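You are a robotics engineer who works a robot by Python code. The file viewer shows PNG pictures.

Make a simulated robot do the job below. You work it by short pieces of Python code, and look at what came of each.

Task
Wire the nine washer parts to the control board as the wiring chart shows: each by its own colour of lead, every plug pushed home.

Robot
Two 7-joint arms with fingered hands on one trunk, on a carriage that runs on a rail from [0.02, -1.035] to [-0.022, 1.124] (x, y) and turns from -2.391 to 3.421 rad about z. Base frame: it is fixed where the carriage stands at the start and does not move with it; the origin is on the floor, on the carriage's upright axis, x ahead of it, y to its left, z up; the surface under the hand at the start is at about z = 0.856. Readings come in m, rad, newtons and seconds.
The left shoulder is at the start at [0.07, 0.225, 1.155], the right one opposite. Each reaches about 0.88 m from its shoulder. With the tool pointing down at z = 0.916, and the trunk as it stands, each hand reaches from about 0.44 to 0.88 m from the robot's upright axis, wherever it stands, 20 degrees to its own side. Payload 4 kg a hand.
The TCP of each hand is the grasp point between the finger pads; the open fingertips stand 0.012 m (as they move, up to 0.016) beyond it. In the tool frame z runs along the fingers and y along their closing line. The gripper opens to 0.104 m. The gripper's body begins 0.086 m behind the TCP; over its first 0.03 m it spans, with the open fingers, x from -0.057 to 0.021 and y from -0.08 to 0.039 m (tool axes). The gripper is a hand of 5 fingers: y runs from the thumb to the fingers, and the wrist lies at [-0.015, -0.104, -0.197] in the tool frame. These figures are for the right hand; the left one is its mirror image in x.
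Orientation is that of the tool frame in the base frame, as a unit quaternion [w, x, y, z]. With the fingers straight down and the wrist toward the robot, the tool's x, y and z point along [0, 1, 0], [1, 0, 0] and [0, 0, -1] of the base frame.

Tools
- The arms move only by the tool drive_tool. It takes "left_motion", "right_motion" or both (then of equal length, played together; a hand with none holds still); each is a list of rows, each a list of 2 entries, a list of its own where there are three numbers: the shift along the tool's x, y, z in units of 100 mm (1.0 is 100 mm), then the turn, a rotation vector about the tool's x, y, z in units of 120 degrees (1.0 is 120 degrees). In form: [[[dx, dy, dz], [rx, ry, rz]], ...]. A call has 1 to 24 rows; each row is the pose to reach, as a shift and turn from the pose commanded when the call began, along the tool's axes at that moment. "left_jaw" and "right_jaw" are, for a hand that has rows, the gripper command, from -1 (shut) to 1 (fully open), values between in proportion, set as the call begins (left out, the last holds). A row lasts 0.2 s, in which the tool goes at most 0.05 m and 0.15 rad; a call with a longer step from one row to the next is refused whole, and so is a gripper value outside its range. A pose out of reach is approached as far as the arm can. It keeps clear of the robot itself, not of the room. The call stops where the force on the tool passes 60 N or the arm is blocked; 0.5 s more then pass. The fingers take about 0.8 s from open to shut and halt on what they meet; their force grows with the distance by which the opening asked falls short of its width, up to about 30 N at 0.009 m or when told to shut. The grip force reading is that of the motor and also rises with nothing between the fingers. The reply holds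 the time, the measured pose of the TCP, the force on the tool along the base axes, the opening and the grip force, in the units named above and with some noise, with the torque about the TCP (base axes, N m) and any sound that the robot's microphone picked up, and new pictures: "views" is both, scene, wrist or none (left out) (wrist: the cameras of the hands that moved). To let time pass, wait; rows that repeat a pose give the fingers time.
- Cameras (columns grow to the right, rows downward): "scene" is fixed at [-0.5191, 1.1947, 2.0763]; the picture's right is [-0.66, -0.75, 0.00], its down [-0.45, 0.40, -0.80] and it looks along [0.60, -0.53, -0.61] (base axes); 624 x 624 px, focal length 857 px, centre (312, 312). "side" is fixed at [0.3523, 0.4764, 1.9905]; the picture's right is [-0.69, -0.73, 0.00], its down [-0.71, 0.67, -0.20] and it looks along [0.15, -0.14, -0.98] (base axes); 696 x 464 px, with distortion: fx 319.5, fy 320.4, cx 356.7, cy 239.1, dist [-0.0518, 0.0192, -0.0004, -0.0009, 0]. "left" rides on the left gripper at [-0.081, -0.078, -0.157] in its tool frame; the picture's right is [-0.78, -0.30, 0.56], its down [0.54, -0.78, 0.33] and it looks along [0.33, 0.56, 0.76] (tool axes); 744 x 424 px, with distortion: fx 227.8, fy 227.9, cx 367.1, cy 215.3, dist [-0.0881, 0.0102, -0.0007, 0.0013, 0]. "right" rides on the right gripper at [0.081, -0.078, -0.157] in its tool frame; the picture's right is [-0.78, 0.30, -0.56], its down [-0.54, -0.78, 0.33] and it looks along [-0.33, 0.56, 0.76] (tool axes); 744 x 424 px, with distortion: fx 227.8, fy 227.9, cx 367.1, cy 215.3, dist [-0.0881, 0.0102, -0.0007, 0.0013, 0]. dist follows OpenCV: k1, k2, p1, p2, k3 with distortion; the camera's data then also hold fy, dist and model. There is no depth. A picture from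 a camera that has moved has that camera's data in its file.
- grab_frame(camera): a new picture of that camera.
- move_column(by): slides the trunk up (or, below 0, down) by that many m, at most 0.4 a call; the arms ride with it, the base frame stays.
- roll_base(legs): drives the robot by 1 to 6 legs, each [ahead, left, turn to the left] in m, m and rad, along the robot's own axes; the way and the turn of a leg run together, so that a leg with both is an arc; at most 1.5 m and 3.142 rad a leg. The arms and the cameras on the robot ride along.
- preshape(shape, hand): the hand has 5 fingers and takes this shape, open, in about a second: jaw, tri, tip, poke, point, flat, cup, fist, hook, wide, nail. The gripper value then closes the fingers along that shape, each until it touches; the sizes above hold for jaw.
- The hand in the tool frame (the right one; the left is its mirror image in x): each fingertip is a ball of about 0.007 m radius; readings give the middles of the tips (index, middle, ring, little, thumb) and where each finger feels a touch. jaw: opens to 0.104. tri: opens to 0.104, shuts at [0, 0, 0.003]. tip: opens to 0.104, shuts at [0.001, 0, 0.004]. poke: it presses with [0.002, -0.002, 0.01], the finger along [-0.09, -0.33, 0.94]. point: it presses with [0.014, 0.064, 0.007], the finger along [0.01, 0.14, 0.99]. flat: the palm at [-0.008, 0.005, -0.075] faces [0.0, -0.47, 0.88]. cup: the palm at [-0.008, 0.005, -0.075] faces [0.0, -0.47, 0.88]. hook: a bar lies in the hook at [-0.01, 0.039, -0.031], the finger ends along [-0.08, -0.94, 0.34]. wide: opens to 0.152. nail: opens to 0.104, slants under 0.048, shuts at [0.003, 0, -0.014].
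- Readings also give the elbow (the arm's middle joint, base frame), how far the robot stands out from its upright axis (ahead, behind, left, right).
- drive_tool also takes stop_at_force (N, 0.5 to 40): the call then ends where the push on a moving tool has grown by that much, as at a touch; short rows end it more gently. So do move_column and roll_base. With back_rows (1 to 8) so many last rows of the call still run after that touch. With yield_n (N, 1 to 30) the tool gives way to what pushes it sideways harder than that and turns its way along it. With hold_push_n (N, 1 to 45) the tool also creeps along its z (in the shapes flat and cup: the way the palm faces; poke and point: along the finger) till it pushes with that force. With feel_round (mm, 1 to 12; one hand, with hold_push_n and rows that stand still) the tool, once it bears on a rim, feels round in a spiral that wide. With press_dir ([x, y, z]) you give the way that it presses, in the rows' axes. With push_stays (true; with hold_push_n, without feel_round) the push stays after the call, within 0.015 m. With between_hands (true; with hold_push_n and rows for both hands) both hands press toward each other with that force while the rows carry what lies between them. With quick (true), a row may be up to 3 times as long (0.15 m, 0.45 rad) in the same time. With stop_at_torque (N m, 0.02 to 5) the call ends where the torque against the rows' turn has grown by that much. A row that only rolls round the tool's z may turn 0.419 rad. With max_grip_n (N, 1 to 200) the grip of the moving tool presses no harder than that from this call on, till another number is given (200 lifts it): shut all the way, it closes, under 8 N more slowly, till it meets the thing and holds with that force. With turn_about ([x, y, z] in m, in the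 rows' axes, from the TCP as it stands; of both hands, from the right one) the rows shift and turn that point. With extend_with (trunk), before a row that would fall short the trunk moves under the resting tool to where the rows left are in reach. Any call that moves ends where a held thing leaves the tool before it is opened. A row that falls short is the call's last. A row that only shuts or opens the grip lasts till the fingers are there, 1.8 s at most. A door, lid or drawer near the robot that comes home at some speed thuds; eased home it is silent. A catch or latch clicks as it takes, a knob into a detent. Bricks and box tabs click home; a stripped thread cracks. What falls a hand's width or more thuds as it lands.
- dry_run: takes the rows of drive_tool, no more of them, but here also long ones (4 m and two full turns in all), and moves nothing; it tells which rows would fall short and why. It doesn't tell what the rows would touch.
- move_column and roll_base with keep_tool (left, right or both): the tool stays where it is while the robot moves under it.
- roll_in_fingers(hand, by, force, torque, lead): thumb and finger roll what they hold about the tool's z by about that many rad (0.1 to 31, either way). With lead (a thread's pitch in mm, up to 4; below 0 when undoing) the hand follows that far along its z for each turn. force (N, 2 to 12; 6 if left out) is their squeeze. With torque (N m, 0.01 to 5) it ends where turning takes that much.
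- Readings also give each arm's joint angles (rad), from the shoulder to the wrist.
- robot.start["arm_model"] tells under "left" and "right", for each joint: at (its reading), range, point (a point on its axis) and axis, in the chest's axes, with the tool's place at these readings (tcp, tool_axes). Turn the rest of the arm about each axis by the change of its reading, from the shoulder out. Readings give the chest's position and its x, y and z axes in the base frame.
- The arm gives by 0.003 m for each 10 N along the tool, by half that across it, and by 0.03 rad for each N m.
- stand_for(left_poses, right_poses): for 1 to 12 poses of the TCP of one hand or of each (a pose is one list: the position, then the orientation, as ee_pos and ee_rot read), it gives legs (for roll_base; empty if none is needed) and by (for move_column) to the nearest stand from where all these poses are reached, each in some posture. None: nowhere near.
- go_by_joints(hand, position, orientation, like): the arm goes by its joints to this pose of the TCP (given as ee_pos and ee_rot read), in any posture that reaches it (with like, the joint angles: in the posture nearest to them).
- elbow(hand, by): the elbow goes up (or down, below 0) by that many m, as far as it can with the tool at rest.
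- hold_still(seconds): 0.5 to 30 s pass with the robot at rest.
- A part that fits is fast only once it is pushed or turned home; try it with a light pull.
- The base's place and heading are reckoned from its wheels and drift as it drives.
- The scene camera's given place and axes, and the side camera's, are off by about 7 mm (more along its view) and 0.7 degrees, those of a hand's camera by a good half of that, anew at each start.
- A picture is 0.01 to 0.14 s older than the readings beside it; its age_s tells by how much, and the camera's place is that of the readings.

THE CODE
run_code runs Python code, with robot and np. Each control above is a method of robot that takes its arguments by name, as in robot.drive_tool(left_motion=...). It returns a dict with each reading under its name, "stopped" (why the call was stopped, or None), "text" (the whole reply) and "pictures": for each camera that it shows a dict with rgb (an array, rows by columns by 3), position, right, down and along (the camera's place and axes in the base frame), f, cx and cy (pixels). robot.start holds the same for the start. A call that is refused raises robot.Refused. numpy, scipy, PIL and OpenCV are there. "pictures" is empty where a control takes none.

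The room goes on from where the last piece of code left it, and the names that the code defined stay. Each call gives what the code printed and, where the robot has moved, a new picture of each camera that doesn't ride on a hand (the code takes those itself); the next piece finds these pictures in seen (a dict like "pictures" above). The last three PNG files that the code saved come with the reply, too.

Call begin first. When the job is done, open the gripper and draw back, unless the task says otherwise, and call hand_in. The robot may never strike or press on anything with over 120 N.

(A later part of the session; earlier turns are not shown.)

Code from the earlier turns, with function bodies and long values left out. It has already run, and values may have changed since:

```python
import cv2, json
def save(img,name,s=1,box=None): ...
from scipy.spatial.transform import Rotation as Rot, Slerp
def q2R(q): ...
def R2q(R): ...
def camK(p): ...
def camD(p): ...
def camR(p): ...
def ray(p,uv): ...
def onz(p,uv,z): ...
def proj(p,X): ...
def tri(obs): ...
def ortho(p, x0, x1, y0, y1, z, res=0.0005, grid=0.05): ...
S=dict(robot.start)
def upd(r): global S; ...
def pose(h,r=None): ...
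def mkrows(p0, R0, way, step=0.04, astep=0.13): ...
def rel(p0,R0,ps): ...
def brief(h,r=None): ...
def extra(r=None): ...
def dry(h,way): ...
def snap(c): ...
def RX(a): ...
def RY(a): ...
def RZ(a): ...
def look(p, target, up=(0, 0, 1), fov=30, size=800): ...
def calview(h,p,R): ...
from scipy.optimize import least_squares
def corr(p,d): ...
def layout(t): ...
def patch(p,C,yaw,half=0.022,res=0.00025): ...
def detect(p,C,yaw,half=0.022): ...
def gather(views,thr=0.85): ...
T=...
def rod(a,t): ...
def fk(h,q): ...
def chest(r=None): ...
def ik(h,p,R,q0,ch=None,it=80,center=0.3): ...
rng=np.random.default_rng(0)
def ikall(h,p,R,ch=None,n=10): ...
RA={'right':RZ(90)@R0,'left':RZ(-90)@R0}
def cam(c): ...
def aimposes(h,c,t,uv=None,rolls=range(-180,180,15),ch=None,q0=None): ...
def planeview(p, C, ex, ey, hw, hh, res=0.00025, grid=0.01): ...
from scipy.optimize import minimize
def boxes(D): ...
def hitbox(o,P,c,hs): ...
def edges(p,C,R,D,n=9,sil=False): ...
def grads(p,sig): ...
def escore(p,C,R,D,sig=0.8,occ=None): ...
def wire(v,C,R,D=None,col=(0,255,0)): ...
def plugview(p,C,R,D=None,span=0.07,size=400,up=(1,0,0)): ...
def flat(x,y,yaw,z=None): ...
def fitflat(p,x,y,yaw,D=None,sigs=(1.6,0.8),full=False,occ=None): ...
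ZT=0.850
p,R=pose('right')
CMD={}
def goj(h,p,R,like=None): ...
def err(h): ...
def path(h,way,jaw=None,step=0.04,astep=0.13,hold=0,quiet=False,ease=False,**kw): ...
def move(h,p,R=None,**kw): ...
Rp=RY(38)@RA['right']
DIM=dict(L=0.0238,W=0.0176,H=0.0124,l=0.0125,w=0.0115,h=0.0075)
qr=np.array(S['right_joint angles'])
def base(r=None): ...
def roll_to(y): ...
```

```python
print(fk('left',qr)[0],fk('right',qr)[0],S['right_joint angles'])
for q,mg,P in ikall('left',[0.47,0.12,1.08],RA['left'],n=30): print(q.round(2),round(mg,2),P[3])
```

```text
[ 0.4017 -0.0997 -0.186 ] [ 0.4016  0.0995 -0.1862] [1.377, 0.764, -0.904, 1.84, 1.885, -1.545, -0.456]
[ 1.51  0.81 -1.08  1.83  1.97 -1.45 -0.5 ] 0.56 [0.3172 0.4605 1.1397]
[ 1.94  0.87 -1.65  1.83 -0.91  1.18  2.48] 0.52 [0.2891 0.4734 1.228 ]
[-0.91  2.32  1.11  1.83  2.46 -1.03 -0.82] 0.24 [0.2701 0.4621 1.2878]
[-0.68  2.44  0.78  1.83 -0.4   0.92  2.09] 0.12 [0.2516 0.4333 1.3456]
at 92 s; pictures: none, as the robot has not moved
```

```python
QH=list(S['right_joint angles'])
goj('left',[0.47,0.13,1.10],RA['left'],QH)
roll_to(0.28)
for h in('left','right'):
    print(dry(h,[([0.47,0.28+(0.09 if h=='left' else -0.09),0.95],RY(38)@RA[h])])['text'].split('\n')[0])
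cl,cr=cam('left'),cam('right')
save(np.hstack([ortho(c,0.33,0.8,0.05,0.5,0.86,0.0006) for c in(cl,cr)]),'a.png')
```

```text
left t 96.3 pos [0.4696, 0.1301, 1.0997] F [-0.4, 0.0, 0.0] M [0.01, -0.05, 0.02] w 0.0212 ff 0.2 stop None
[1.428, 0.761, -0.894, 1.798, 1.922, -1.592, -0.461]
base [-0.0025  0.2812 -0.004 ] None [('right', (array([-6.4,  0.3, -3. ]), array([ 0.  ,  0.11, -0.06]))), ('left', (array([-3.1,  1.2, -0.9]), array([0.11, 0.11, 0.17])))]
every row is in reach
every row is in reach
at 99 s; pictures: scene, side, a.png
```

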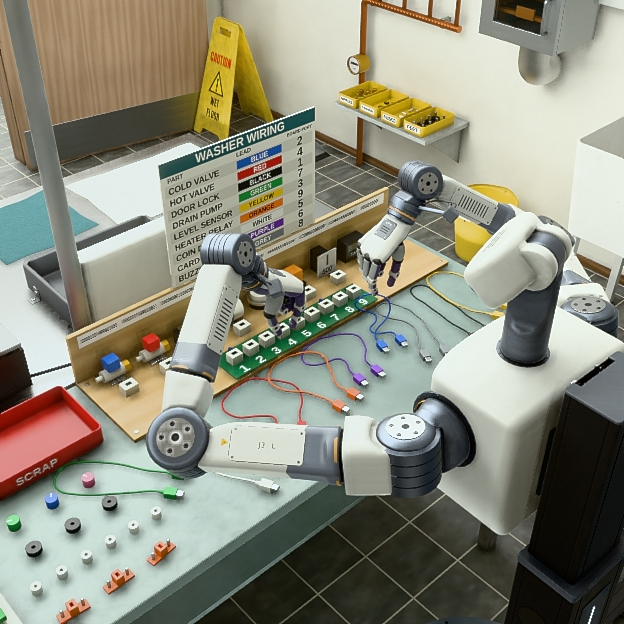

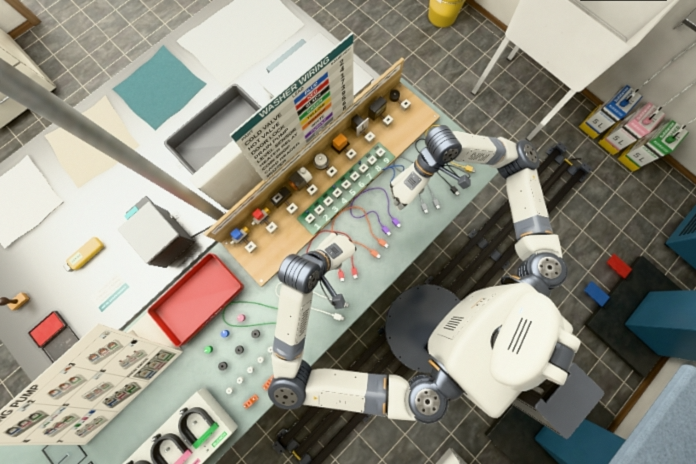

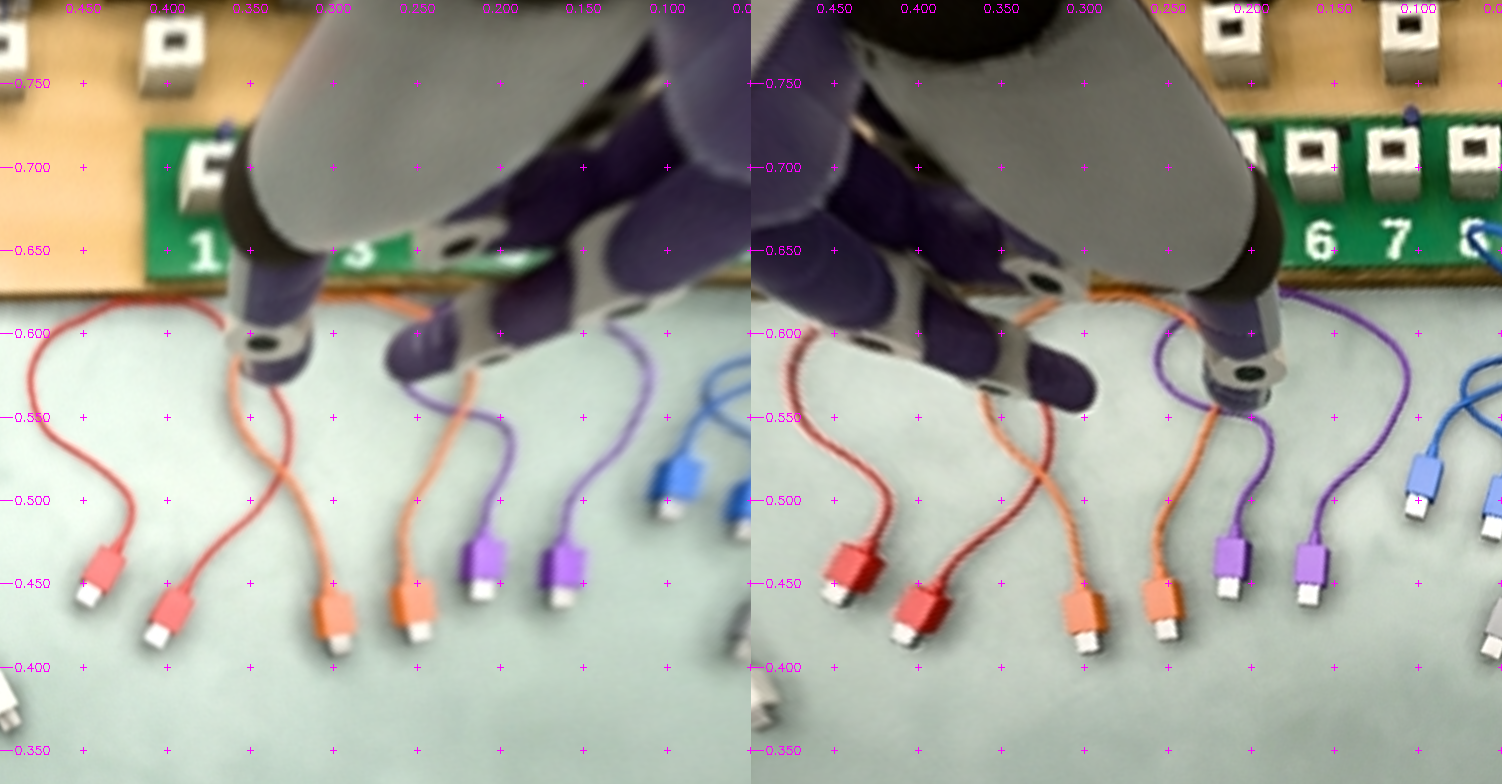

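```python
def sync(h,k=1.0):
    p,R=pose(h); pc,Rc=CMD[h]
    CMD[h]=(pc+k*(p-pc),Rc@Rot.from_rotvec(k*Rot.from_matrix(Rc.T@R).as_rotvec()).as_matrix())
def roll_to(y):
    b0=base(); dy=y-b0[1]
    r=upd(robot.roll_base(legs=[[float(-0.0195*dy),float(dy),0.0]])); upd(robot.hold_still(seconds=0.5)); b1=base()
    for h in('left','right'): CMD[h]=pose(h)
    print('base',b1,r['stopped']); extra(r)
    return b1-b0
for h in('left','right'): CMD[h]=pose(h)
def goto(h,p,R=None,tol=0.0012,**kw):
    p=np.array(p,float); R=CMD[h][1] if R is None else R
    kw.setdefault('ease',True)
    r=move(h,p,R,quiet=True,**kw)
    if r['stopped']: print('STOP',r['stopped']); return r
    for k in range(2):
        e=np.linalg.norm(pose(h)[0]-p); sync(h,0.6)
        if e<tol: break
        r=move(h,p,R,quiet=True,hold=1)
    return r
TH=38
G=np.array([0,0,0.0035])
def pickR(h,yaw,th=None): return RZ(yaw)@RY(th or TH)@RA[h]
def hover(h,x,y,yaw,jaw=-0.35):
    R=pickR(h,yaw); u=RZ(yaw)[:,0]
    goto(h,np.array([x,y,ZT+0.055])+u*0.035,R,jaw=jaw,tol=0.005); brief(h)
    c=cam(h); f=fitflat(c,x,y,yaw,sigs=(2.5,1.6,0.8)); print('fit',np.round(f,4))
    return c,f
c,f=hover('left',0.433,0.300,8)
save(np.hstack([cv2.resize(c['rgb'],None,fx=600/424,fy=600/424),plugview(c,*flat(*f[:3]),size=600)]),'a.png')
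```

```text
left t 101.0 pos [0.4683, 0.3068, 0.9044] F [-0.1, 0.1, -0.3] M [0.0, 0.02, 0.05] w 0.036 ff 0.1 stop None
fit [ 0.4325  0.3015 11.2479  2.7664]
at 101 s; pictures: scene, side, a.png
```

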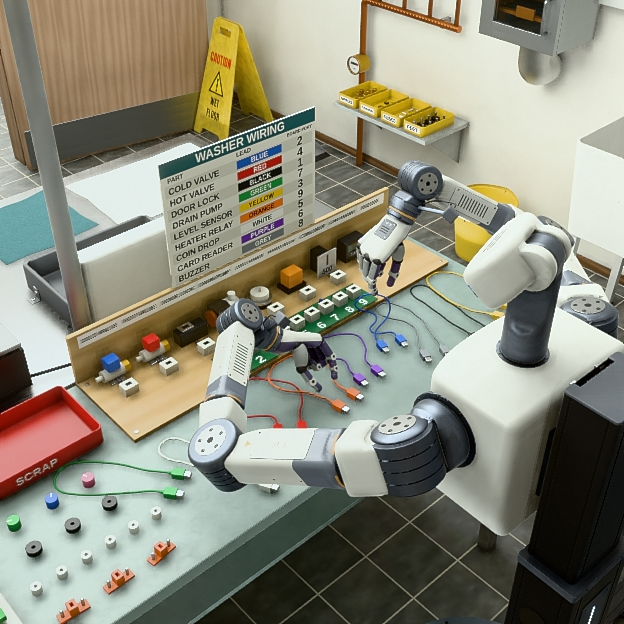

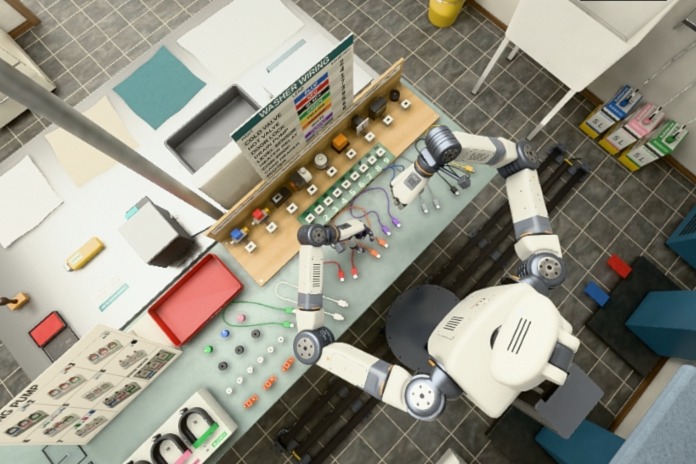

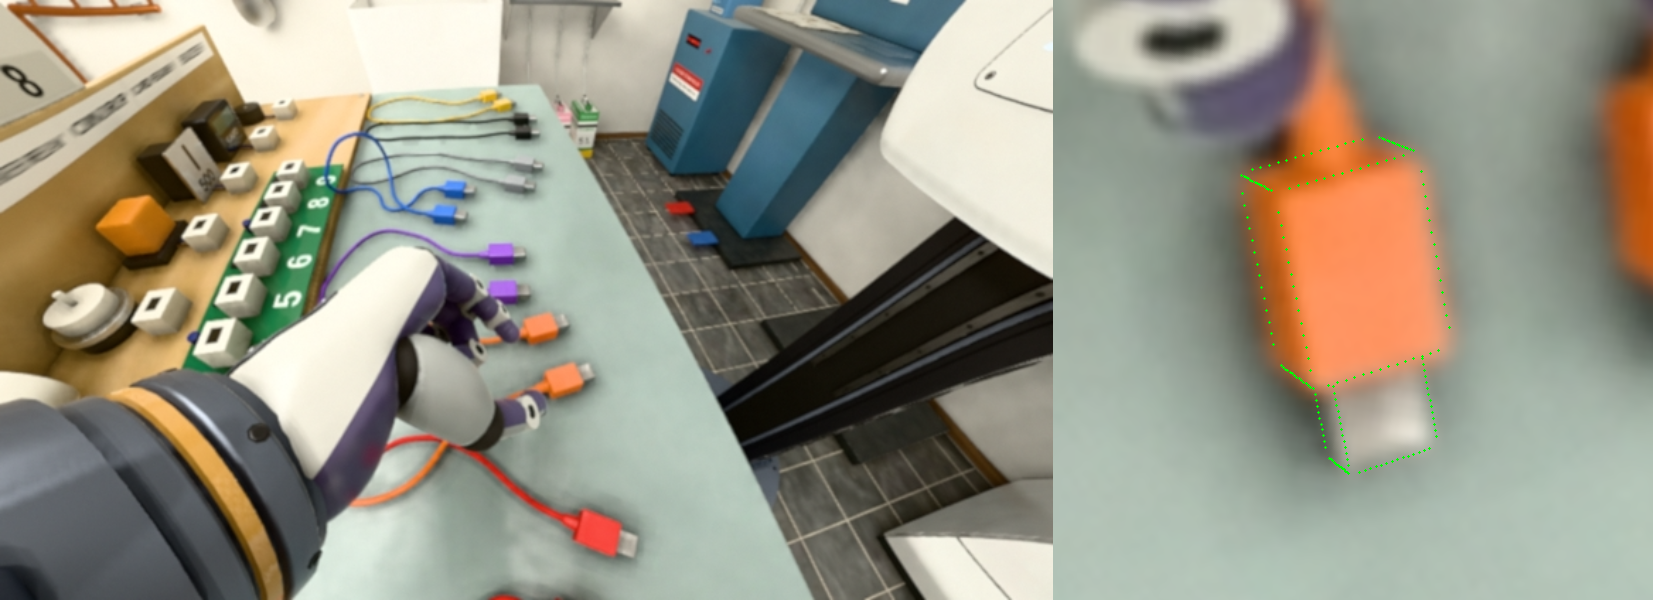

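```python
def lower(h,f,g=0.002,jaw=-0.42,th=None):
    x,y,yaw=f[:3]; R=pickR(h,yaw,th); u=RZ(yaw)[:,0]
    p=np.array([x,y,0])+u*g-R@G; p[2]=ZT+0.035
    goto(h,p,R,jaw=jaw,tol=0.002); p[2]=ZT+0.019
    goto(h,p,R,step=0.01)
    p[2]=ZT+0.006
    move(h,p,R,step=0.0015,stop_at_force=2.5)
    print('xy err',(pose(h)[0]-p)*1000)
lower('left',f)
c=cam('left')
save(np.hstack([plugview(c,*flat(*f[:3]),size=600,span=0.1),plugview(cam('right'),*flat(*f[:3]),size=600,span=0.1)]),'a.png')
```

```text
left t 106.0 pos [0.4369, 0.3019, 0.8621] F [0.1, -0.2, 0.3] M [0.01, 0.0, 0.01] w 0.0301 ff 0.1 stop stopped in row 8 (left hand): the force on the tool changed by as much as was asked; the commanded pose now lies on the row's line, as far along as the tool got
   > left_touch: [-, -, -, -, [0.0052, -0.0253, 0.0111]]
   > stopped in row 8 (left hand): the force on the tool changed by as much as was asked; the commanded pose now lies on the row's line, as far along as the tool got
xy err [ 0.3679 -0.3615  6.1   ]
at 106 s; pictures: scene, side, a.png
```

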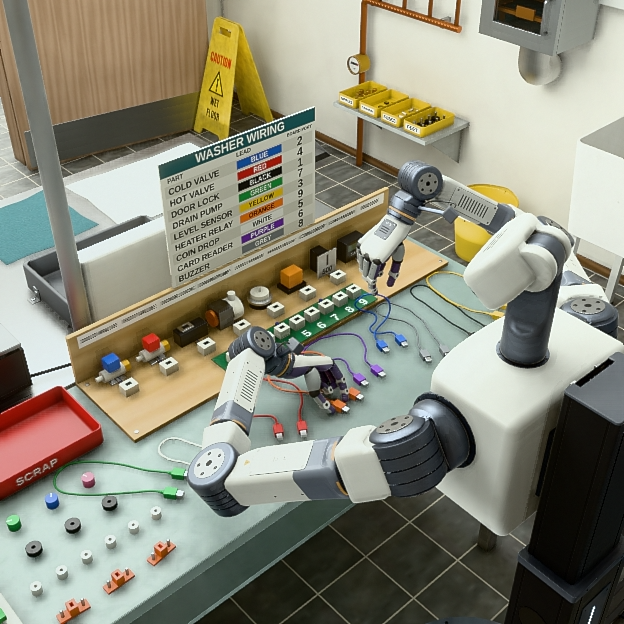

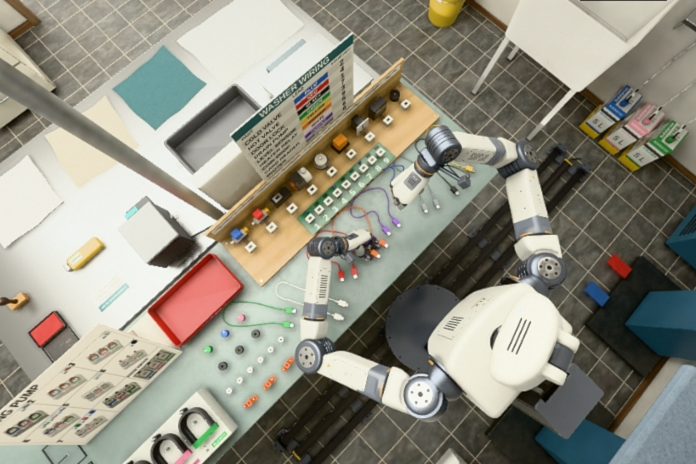

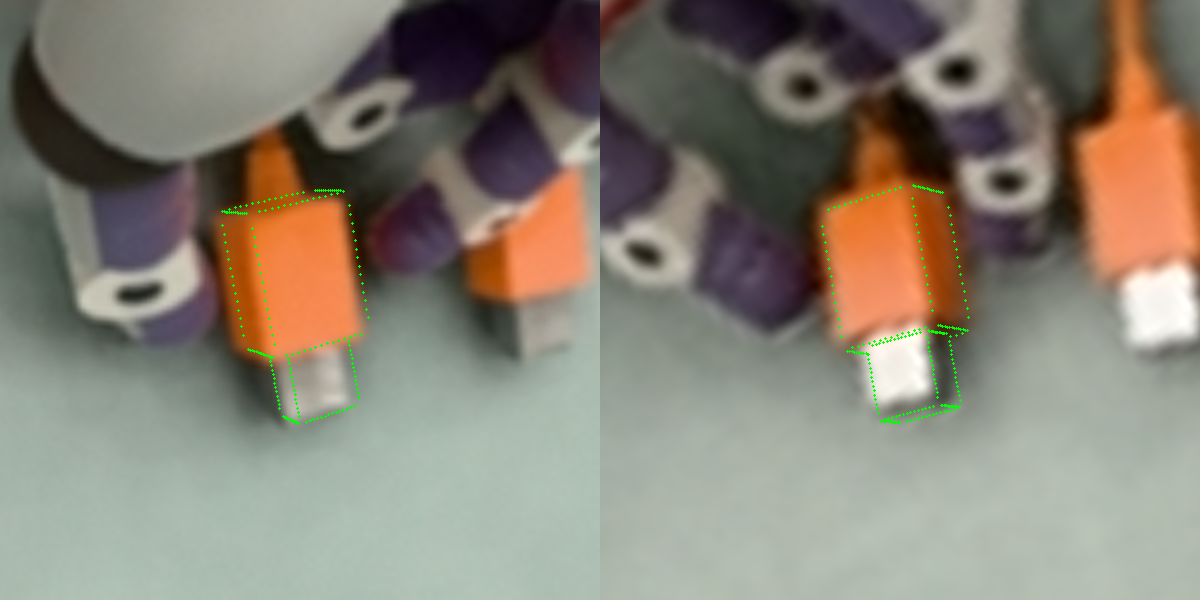

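```python
def tips(h): return np.array(S[h+'_fingertips'])[[0,4]]
HOLD={}
def close(h,f,grip=200):
    move(h,CMD[h][0],jaw=-1,hold=3,max_grip_n=grip)
    p,R=pose(h); C,Rp=flat(*f[:3]); HOLD[h]=(R.T@(C-p),R.T@Rp); print(tips(h),HOLD[h][0])
def held(h,pr=None):
    p,R=pr or pose(h); return p+R@HOLD[h][0],R@HOLD[h][1]
close('left',f)
c0=cam('left'); h0=held('left')
move('left',CMD['left'][0]+[0,0,0.03],step=0.008); print(tips('left'))
c=cam('left')
save(np.hstack([plugview(c0,*h0,size=560,span=0.08),plugview(c,*held('left'),size=560,span=0.08),plugview(cam('right'),*held('left'),size=560,span=0.08)]),'a.png')
```

```text
left t 107.8 pos [0.4356, 0.3022, 0.8625] F [0.11, 0.17, 0.59] M [0.01, -0.02, -0.01] w 0.0127 ff 13.4 stop None
   > left_touch: [[-0.0008, 0.008, 0.0048], -, -, -, [-0.0011, -0.0093, 0.0027]]
[[-0.0017  0.0128  0.0037]
 [ 0.0004 -0.0155  0.0028]] [0.0014 0.0001 0.0069]
left t 109.2 pos [0.4355, 0.3002, 0.8927] F [0.5, -0.2, -0.9] M [0.02, -0.03, 0.06] w 0.0127 ff 13.0 stop None
   > left_touch: [[-0.0019, 0.008, 0.0046], -, -, -, [-0.0016, -0.0103, 0.0029]]
[[-0.0024  0.012   0.0044]
 [ 0.0004 -0.0155  0.0028]]
at 110 s; pictures: scene, side, a.png
```

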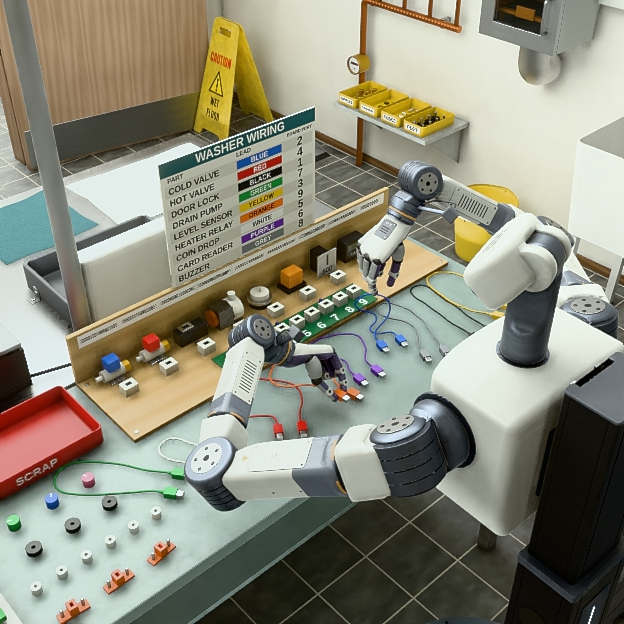

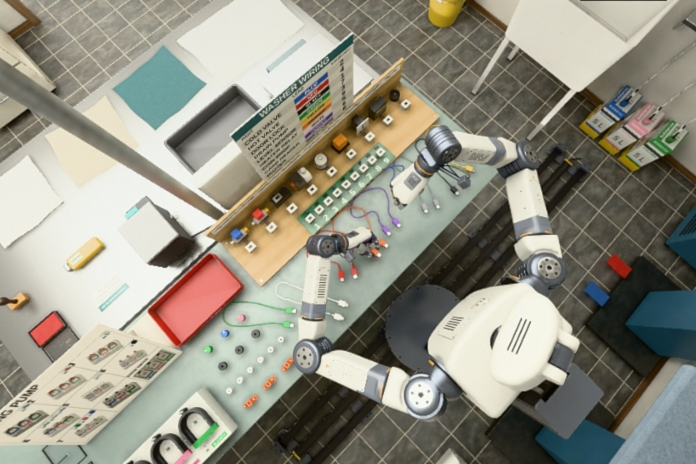

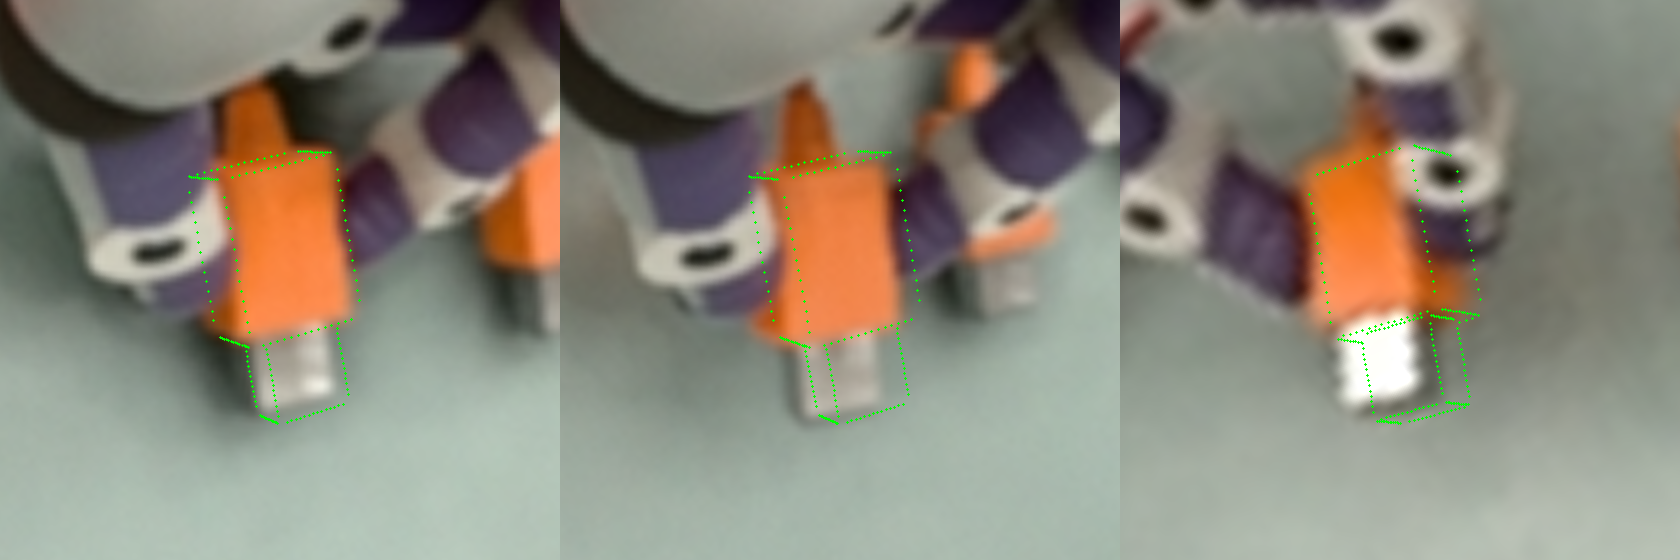

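```python
goto('left',[0.45,0.39,0.93],pickR('left',0),tol=0.005,step=0.02); brief('left')
cr=cam('right')
save(ortho(cr,0.33,0.7,0.1,0.5,0.857,0.0006),'a.png')
```

```text
left t 111.5 pos [0.4478, 0.3898, 0.9321] F [0.5, 0.1, -0.2] M [-0.02, -0.01, -0.02] w 0.0129 ff 13.2 stop None
at 112 s; pictures: scene, side, a.png
```

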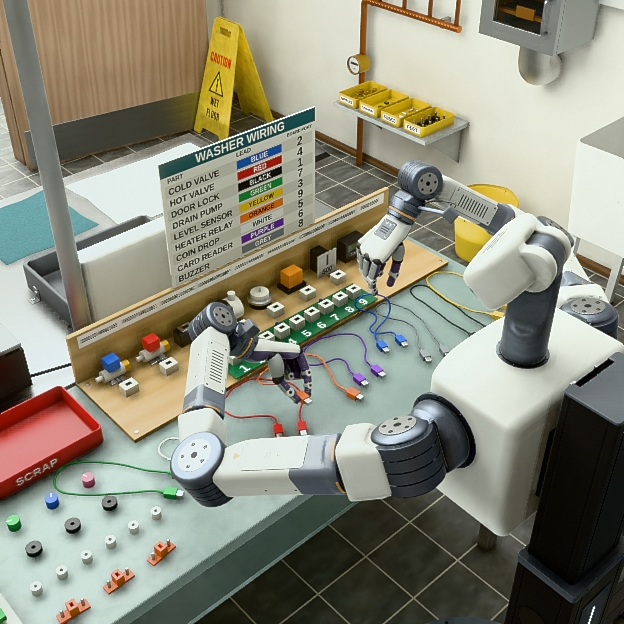

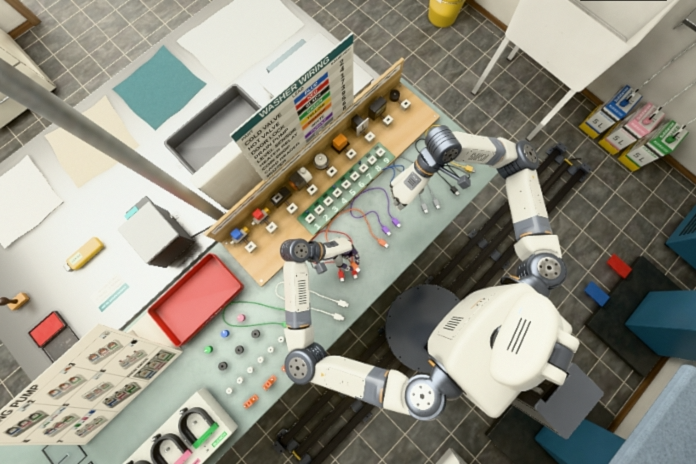

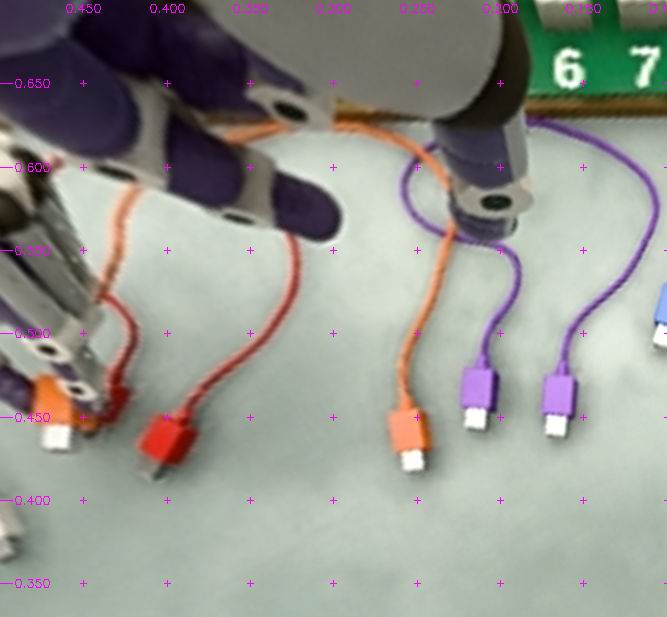

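```python
c,f=hover('right',0.441,0.254,6)
a=plugview(c,*flat(*f[:3]),size=560)
lower('right',f)
close('right',f)
c0=cam('right'); h0=held('right')
move('right',CMD['right'][0]+[0,0,0.03],step=0.008); print(tips('right'))
c=cam('right')
save(np.hstack([a,plugview(c0,*h0,size=560,span=0.08),plugview(c,*held('right'),size=560,span=0.08)]),'a.png')
```

```text
right t 113.9 pos [0.4769, 0.2591, 0.9059] F [-0.2, -0.1, -0.2] M [0.01, 0.0, -0.01] w 0.0325 ff 0.1 stop None
fit [ 0.4414  0.2543 10.2035  2.931 ]
right t 118.9 pos [0.4435, 0.2553, 0.8623] F [0.5, 0.2, 0.4] M [0.0, -0.05, -0.02] w 0.03 ff 0.1 stop stopped in row 7 (right hand): the force on the tool changed by as much as was asked; the commanded pose now lies on the row's line, as far along as the tool got
   > left_touch: [[-0.002, 0.0082, 0.0038], -, -, -, [-0.0022, -0.0101, 0.0025]]
   > right_touch: [-, -, -, -, [-0.0054, -0.0243, 0.012]]
   > stopped in row 7 (right hand): the force on the tool changed by as much as was asked; the commanded pose now lies on the row's line, as far along as the tool got
xy err [-2.0159  0.2883  6.3   ]
right t 120.8 pos [0.4436, 0.2553, 0.8619] F [-0.05, -0.11, 0.6] M [0.04, 0.03, 0.03] w 0.013 ff 13.4 stop None
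   > left_touch: [[-0.0018, 0.0086, 0.0036], -, -, -, [-0.0022, -0.0094, 0.0023]]
   > right_touch: [[0.0013, 0.0086, 0.0045], -, -, -, [0.0012, -0.0087, 0.0027]]
[[ 0.0015  0.0128  0.0036]
 [-0.0001 -0.0146  0.0032]] [-0.0017 -0.0006  0.0059]
right t 122.1 pos [0.4453, 0.2555, 0.8936] F [-0.2, 0.2, 0.0] M [0.02, -0.01, -0.03] w 0.013 ff 13.3 stop None
   > left_touch: [[-0.0021, 0.0083, 0.0038], -, -, -, [-0.0035, -0.0103, 0.0026]]
   > right_touch: [[0.0012, 0.0097, 0.0042], -, -, -, [0.001, -0.0093, 0.0031]]
[[ 0.0015  0.0128  0.0036]
 [-0.0001 -0.0146  0.0032]]
at 122 s; pictures: scene, side, a.png
```

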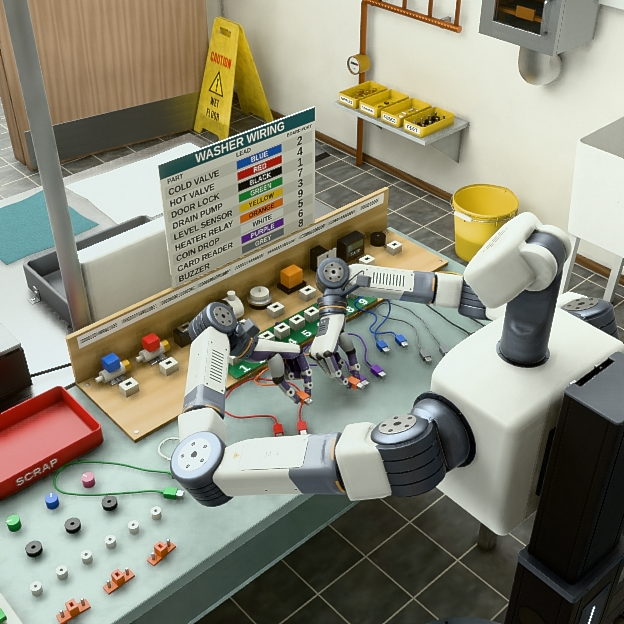

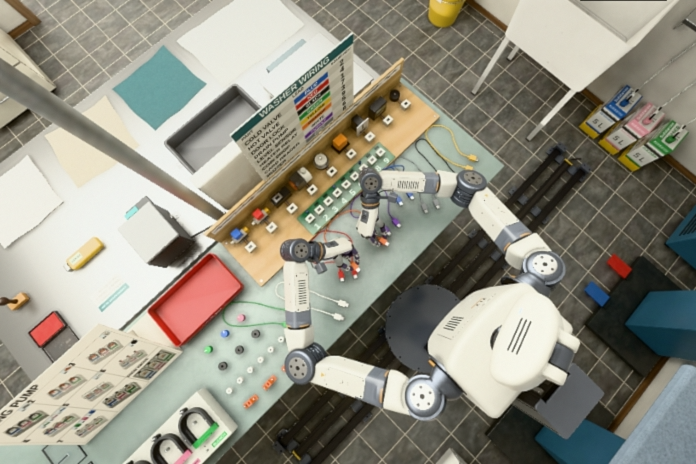

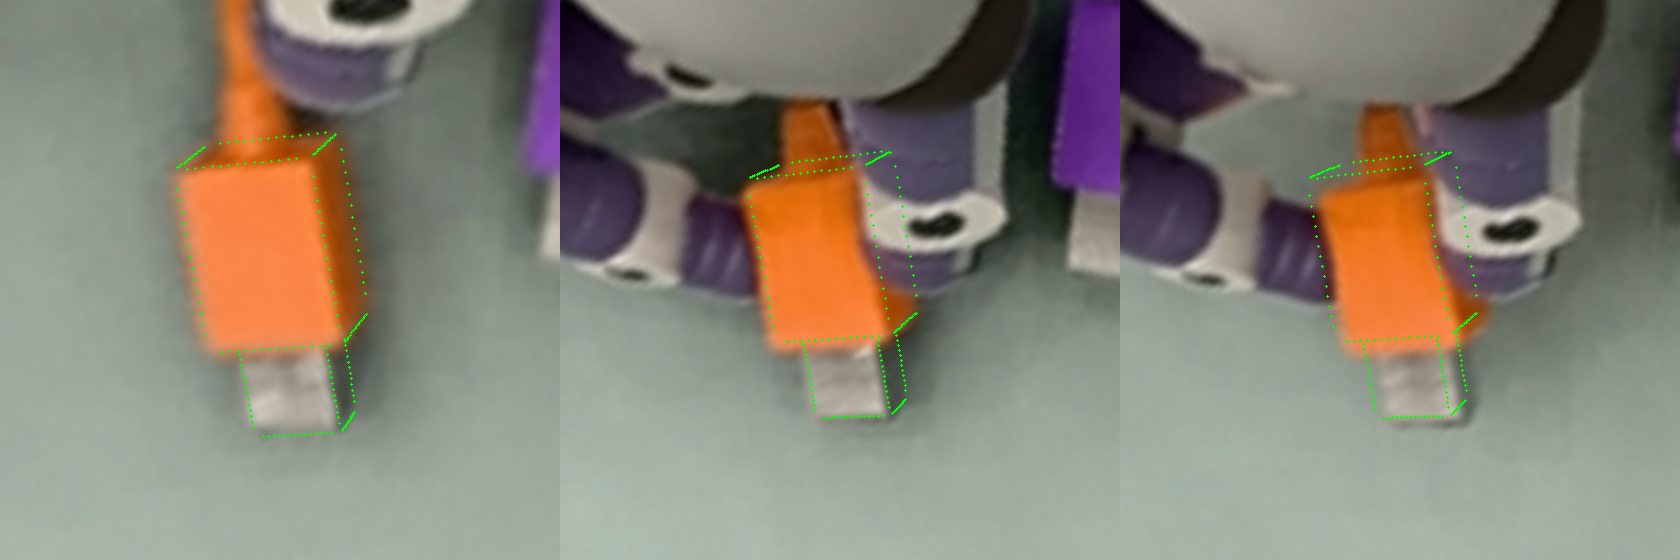

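```python
def both(tl,tr,step=0.035,astep=0.12,hold=1,**kw):
    tg={'left':tl,'right':tr}; n=1; rv={}
    for h in tg:
        p0,R0_=CMD[h]; p,R=tg[h]; rv[h]=Rot.from_matrix(R0_.T@R).as_rotvec()
        n=max(n,int(np.ceil(1.3*max(np.linalg.norm(np.array(p)-p0)/step,np.linalg.norm(rv[h])/astep))))
    fr=[(lambda s:0.5*s+0.5*(3*s*s-2*s**3))(i/n) for i in range(1,n+1)]+[1]*hold
    ps={h:[(CMD[h][0]+(np.array(tg[h][0])-CMD[h][0])*f,CMD[h][1]@Rot.from_rotvec(rv[h]*f).as_matrix()) for f in fr] for h in tg}
    for i in range(0,len(fr),24):
        r=upd(robot.drive_tool(**{h+'_motion':rel(*CMD[h],ps[h][i:i+24]) for h in tg},**kw))
        bad=r['stopped']
        for h in tg:
            CMD[h]=ps[h][i:i+24][-1]
            if r['stopped'] or np.linalg.norm(CMD[h][0]-pose(h)[0])>0.012: print('SHORT/STOP',h,CMD[h][0]); CMD[h]=pose(h); bad=True
        if bad: break
    for h in tg: sync(h,0.5); brief(h)
    extra(); return r
def insR(h): return RZ(np.degrees(T[3]))@RY(TH-90)@RA[h]
both(([0.52,0.36,1.06],pickR('left',0)),([0.52,0.21,1.06],pickR('right',0)))
s1=snap('scene')
both(([0.58,0.35,1.10],insR('left')),([0.58,0.21,1.10],insR('right')))
cl,cr=cam('left'),cam('right')
save(np.vstack([cl['rgb'],cr['rgb']]),'a.png',1.7)
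save(np.vstack([np.hstack([plugview(c,*held(h),size=500,span=0.09,up=(0,0,1)) for c in (cl,cr)]) for h in('left','right')]),'b.png')
```

```text
left t 124.6 pos [0.5214, 0.3606, 1.0605] F [-0.2, 0.0, -0.3] M [0.01, -0.04, 0.01] w 0.012 ff 13.7 stop None
right t 124.6 pos [0.5232, 0.2086, 1.0584] F [0.8, -0.3, -1.1] M [-0.02, -0.02, -0.03] w 0.013 ff 13.5 stop None
   > left_touch: [[-0.0021, 0.0085, 0.0044], -, -, -, [-0.0031, -0.0096, 0.0032]]
   > right_touch: [[0.001, 0.0084, 0.0037], -, -, -, [0.0013, -0.0088, 0.0031]]
left t 129.0 pos [0.5772, 0.3474, 1.1004] F [0.3, -0.4, -0.5] M [0.0, 0.01, 0.0] w 0.0127 ff 13.7 stop None
right t 129.0 pos [0.5822, 0.2122, 1.1014] F [-0.4, -0.3, 0.8] M [0.01, -0.02, 0.02] w 0.013 ff 13.4 stop None
   > left_touch: [[-0.0018, 0.0085, 0.0044], -, -, -, [-0.0015, -0.0099, 0.0031]]
   > right_touch: [[0.0003, 0.0092, 0.0034], -, -, -, [0.0014, -0.0086, 0.0027]]
at 129 s; pictures: scene, side, a.png, b.png
```

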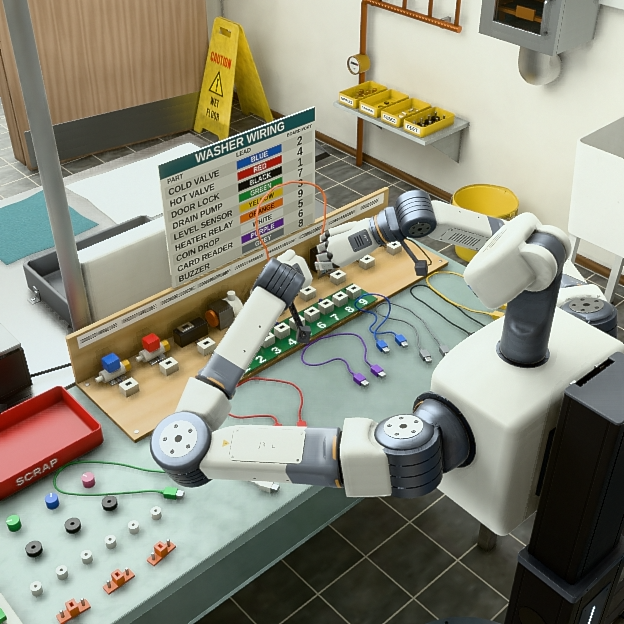

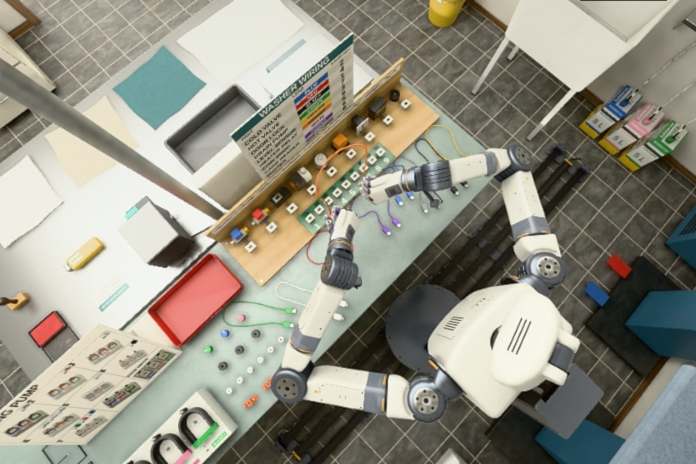

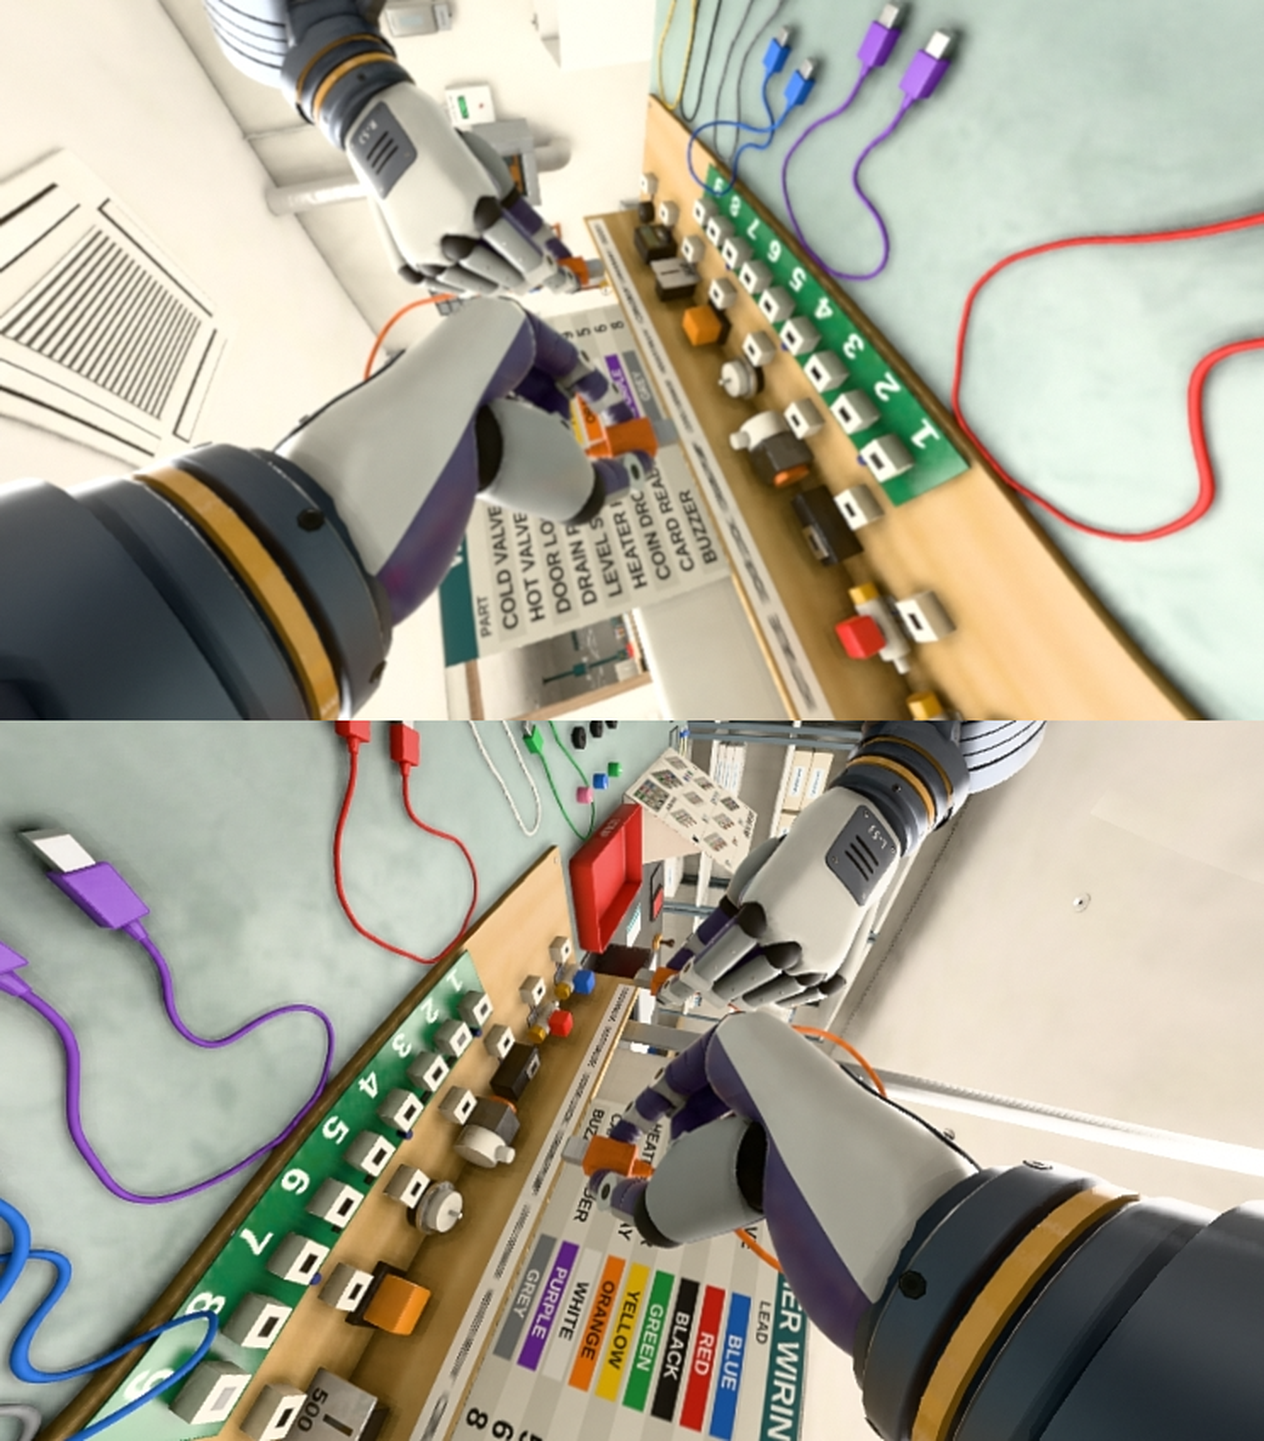

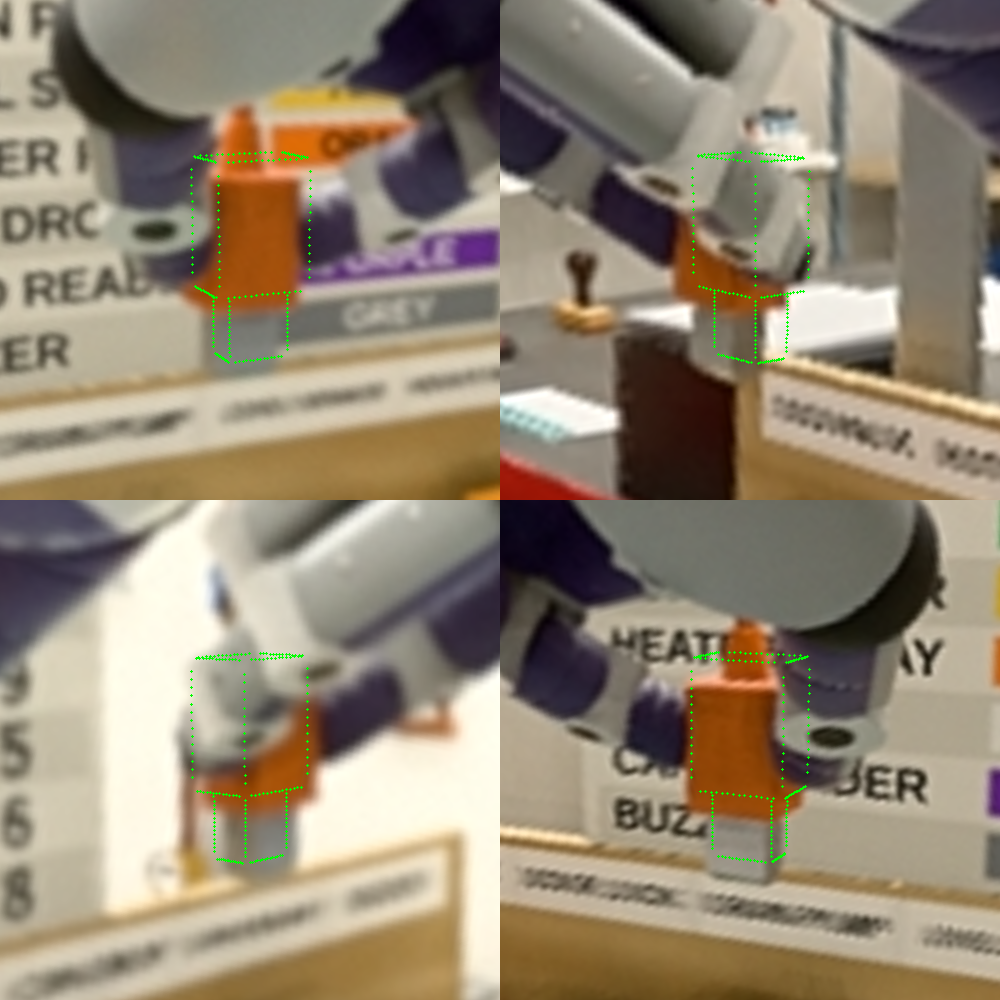

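```python
def caps(h,r=None):
    r=r or S; p,R=pose(h,r); t=np.array(r[h+'_fingertips']); m=np.array([1 if h=='right' else -1,1,1])
    it,th=t[0],t[4]
    ip=np.array([0,th[1]-0.015,-0.015]); mcp=np.array([0,-0.037,-0.049]); bs=np.array([0.004,-0.034,-0.09])*m
    dip=it+[0,0.0073,-0.0115]; pip=np.array([0.003,it[1]+0.014,-0.0325])*m; imc=np.array([0.012,0.027,-0.083])*m
    mp=np.array([-0.012,0.033,-0.03])*m; md=np.array([-0.01,0.004,-0.03])*m; mm=np.array([-0.011,0.035,-0.088])*m
    L_=[(th,ip,0.009),(ip,mcp,0.0105),(mcp,bs,0.016),(it,dip,0.0072),(dip,pip,0.008),(pip,imc,0.01),(mp,md,0.008),(mp,mm,0.01)]
    return [(p+R@a,p+R@b,rr) for a,b,rr in L_]
def mkocc(cp):
    sph=np.array([np.r_[a+(b-a)*s,rr] for a,b,rr in cp for s in np.linspace(0,1,max(2,int(np.linalg.norm(b-a)/rr*2)+1))])
    def occ(p,P):
        o=np.array(p['position']); d=P-o; ln=np.linalg.norm(d,axis=1); d=d/ln[:,None]
        c=sph[:,:3]-o; t=d@c.T; dd=(c**2).sum(1)[None]-t**2
        return ~((dd<(sph[:,3]+0.0005)**2)&(t<ln[:,None]+0.002)).any(1)
    return occ
def fithold(h,views,sigs=(1.8,1.1,0.8),prior=0.02,starts=1):
    # views: list of (camera dict, tool pose of hand h, occluder function)
    c0,R0_=HOLD[h]; sc=np.array([1e-3]*3+[0.05]*3)
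    def get(v): w=v[:6]*sc; return c0+R0_@w[:3],R0_@Rot.from_rotvec(w[3:]).as_matrix()
    best=None
    for k in range(starts):
        v=np.zeros(6) if k==0 else rng.normal(size=6)*[1.5,0.7,1,0.7,1.5,1]
        for sig in sigs:
            def f(v):
                c,R=get(v); s=0
                for i,(cm,(tp,tR),occ) in enumerate(views): s+=escore(cm,tp+tR@c,tR@R,DIM,sig,occ)
                return -s+prior*((v/[4,2,2.5,2,4,3])**2).sum()
            s=minimize(f,v,method='Nelder-Mead',options=dict(initial_simplex=np.vstack([v,v+np.eye(6)*sig*0.8]),xatol=0.05,fatol=5e-4,maxfev=500)); v=s.x
        if best is None or s.fun<best[0]: best=(s.fun,v)
    HOLD[h]=get(best[1]); print(h,'moved mm',best[1][:3].round(1),'deg',np.degrees(best[1][3:]*0.05).round(1),'score',round(-best[0],2))
def occs(): return mkocc(caps('left')+caps('right'))
def locate(cams,half=0.03,thr=0.85):
    global T
    for it in range(2):
        X=layout(T); ob=[]
        for k,c in enumerate(cams):
            for i in range(18):
                dv=X[i]-c['position']
                if np.linalg.norm(dv)>0.42 or -dv[2]/np.linalg.norm(dv)<0.35: continue
                d=detect(c,X[i],T[3],half if it==0 else 0.02)
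                if d and d[1]>thr: ob.append((k,i,d[0]))
        if len(ob)<2: print('too few',ob); return
        def fun(v):
            t=T.copy(); t[[0,1,3]]=v; X=layout(t)
            return np.concatenate([proj(cams[k],X[i])[0]-uv for k,i,uv in ob]+[[(v[2]-T[3])/0.01]])
        s=least_squares(fun,T[[0,1,3]],loss='soft_l1',f_scale=0.5,x_scale=0.001); T[[0,1,3]]=s.x
    e=s.fun[:-1].reshape(-1,2)
    print('board',T[:4],[(k,[o[1] for o in ob if o[0]==k],e[[o[0]==k for o in ob]].mean(0).round(1).tolist()) for k in range(len(cams)) if any(o[0]==k for o in ob)])
T0=T.copy()
roll_to(0.07)
cl,cr=cam('left'),cam('right'); locate([cl,cr])
X=layout(T); print(X[14],X[8])
both(([0.66,0.145,0.99],insR('left')),([0.66,0.015,0.99],insR('right')),hold=2)
cl,cr=cam('left'),cam('right'); oc=occs()
for h in('left','right'): fithold(h,[(c,pose(h),oc) for c in(cl,cr)],starts=3)
save(np.vstack([np.hstack([plugview(c,*held(h),size=500,span=0.07,up=(0,0,1)) for c in (cl,cr)]) for h in('left','right')]),'b.png')
for h in('left','right'): print(held(h))
```

```text
base [ 0.0017  0.069  -0.005 ] None
   > left_touch: [[-0.0022, 0.0076, 0.0036], -, -, -, [-0.0031, -0.0099, 0.0026]]
   > right_touch: [[0.0006, 0.0092, 0.0039], -, -, -, [0.0016, -0.009, 0.0027]]
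board [0.6808 0.2033 0.8894 0.0213] [(0, [2, 3, 4, 5, 6, 7, 8], [-0.2, 0.2]), (1, [6, 7, 8], [-1.6, -0.4])]
[0.7583 0.1047 0.8835] [0.6847 0.0232 0.8894]
SHORT/STOP left [0.66  0.145 0.99 ]
SHORT/STOP right [0.66  0.015 0.99 ]
left t 134.4 pos [0.6591, 0.145, 0.9898] F [0.37, -0.25, -0.94] M [0.02, 0.01, -0.01] w 0.0123 ff 13.7 stop stopped in row 7 (right hand): the held thing left the tool; the commanded pose is now the measured one
right t 134.4 pos [0.6618, 0.0145, 0.9903] F [0.27, -0.12, -0.28] M [0.03, 0.01, -0.01] w 0.0014 ff 0.0 stop stopped in row 7 (right hand): the held thing left the tool; the commanded pose is now the measured one
   > left_touch: [[-0.0023, 0.0075, 0.0046], -, -, -, [-0.003, -0.0101, 0.0027]]
   > heard: thud
   > stopped in row 7 (right hand): the held thing left the tool; the commanded pose is now the measured one
left moved mm [ 2.9 -1.9  0.9] deg [-0.4 -6.7 -1.1] score 5.17
right moved mm [-3.5 -1.8  0.5] deg [ 1.1  2.2 -0.6] score 3.18
(array([0.6644, 0.1469, 0.9837]), array([[-0.1175,  0.0266, -0.9927],
       [ 0.0175, -0.9994, -0.0289],
       [-0.9929, -0.0207,  0.117 ]]))
(array([0.667 , 0.0158, 0.9915]), array([[ 0.0406,  0.0038, -0.9992],
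       [ 0.0156, -0.9999, -0.0031],
       [-0.9991, -0.0154, -0.0407]]))
at 135 s; pictures: scene, side, b.png
```

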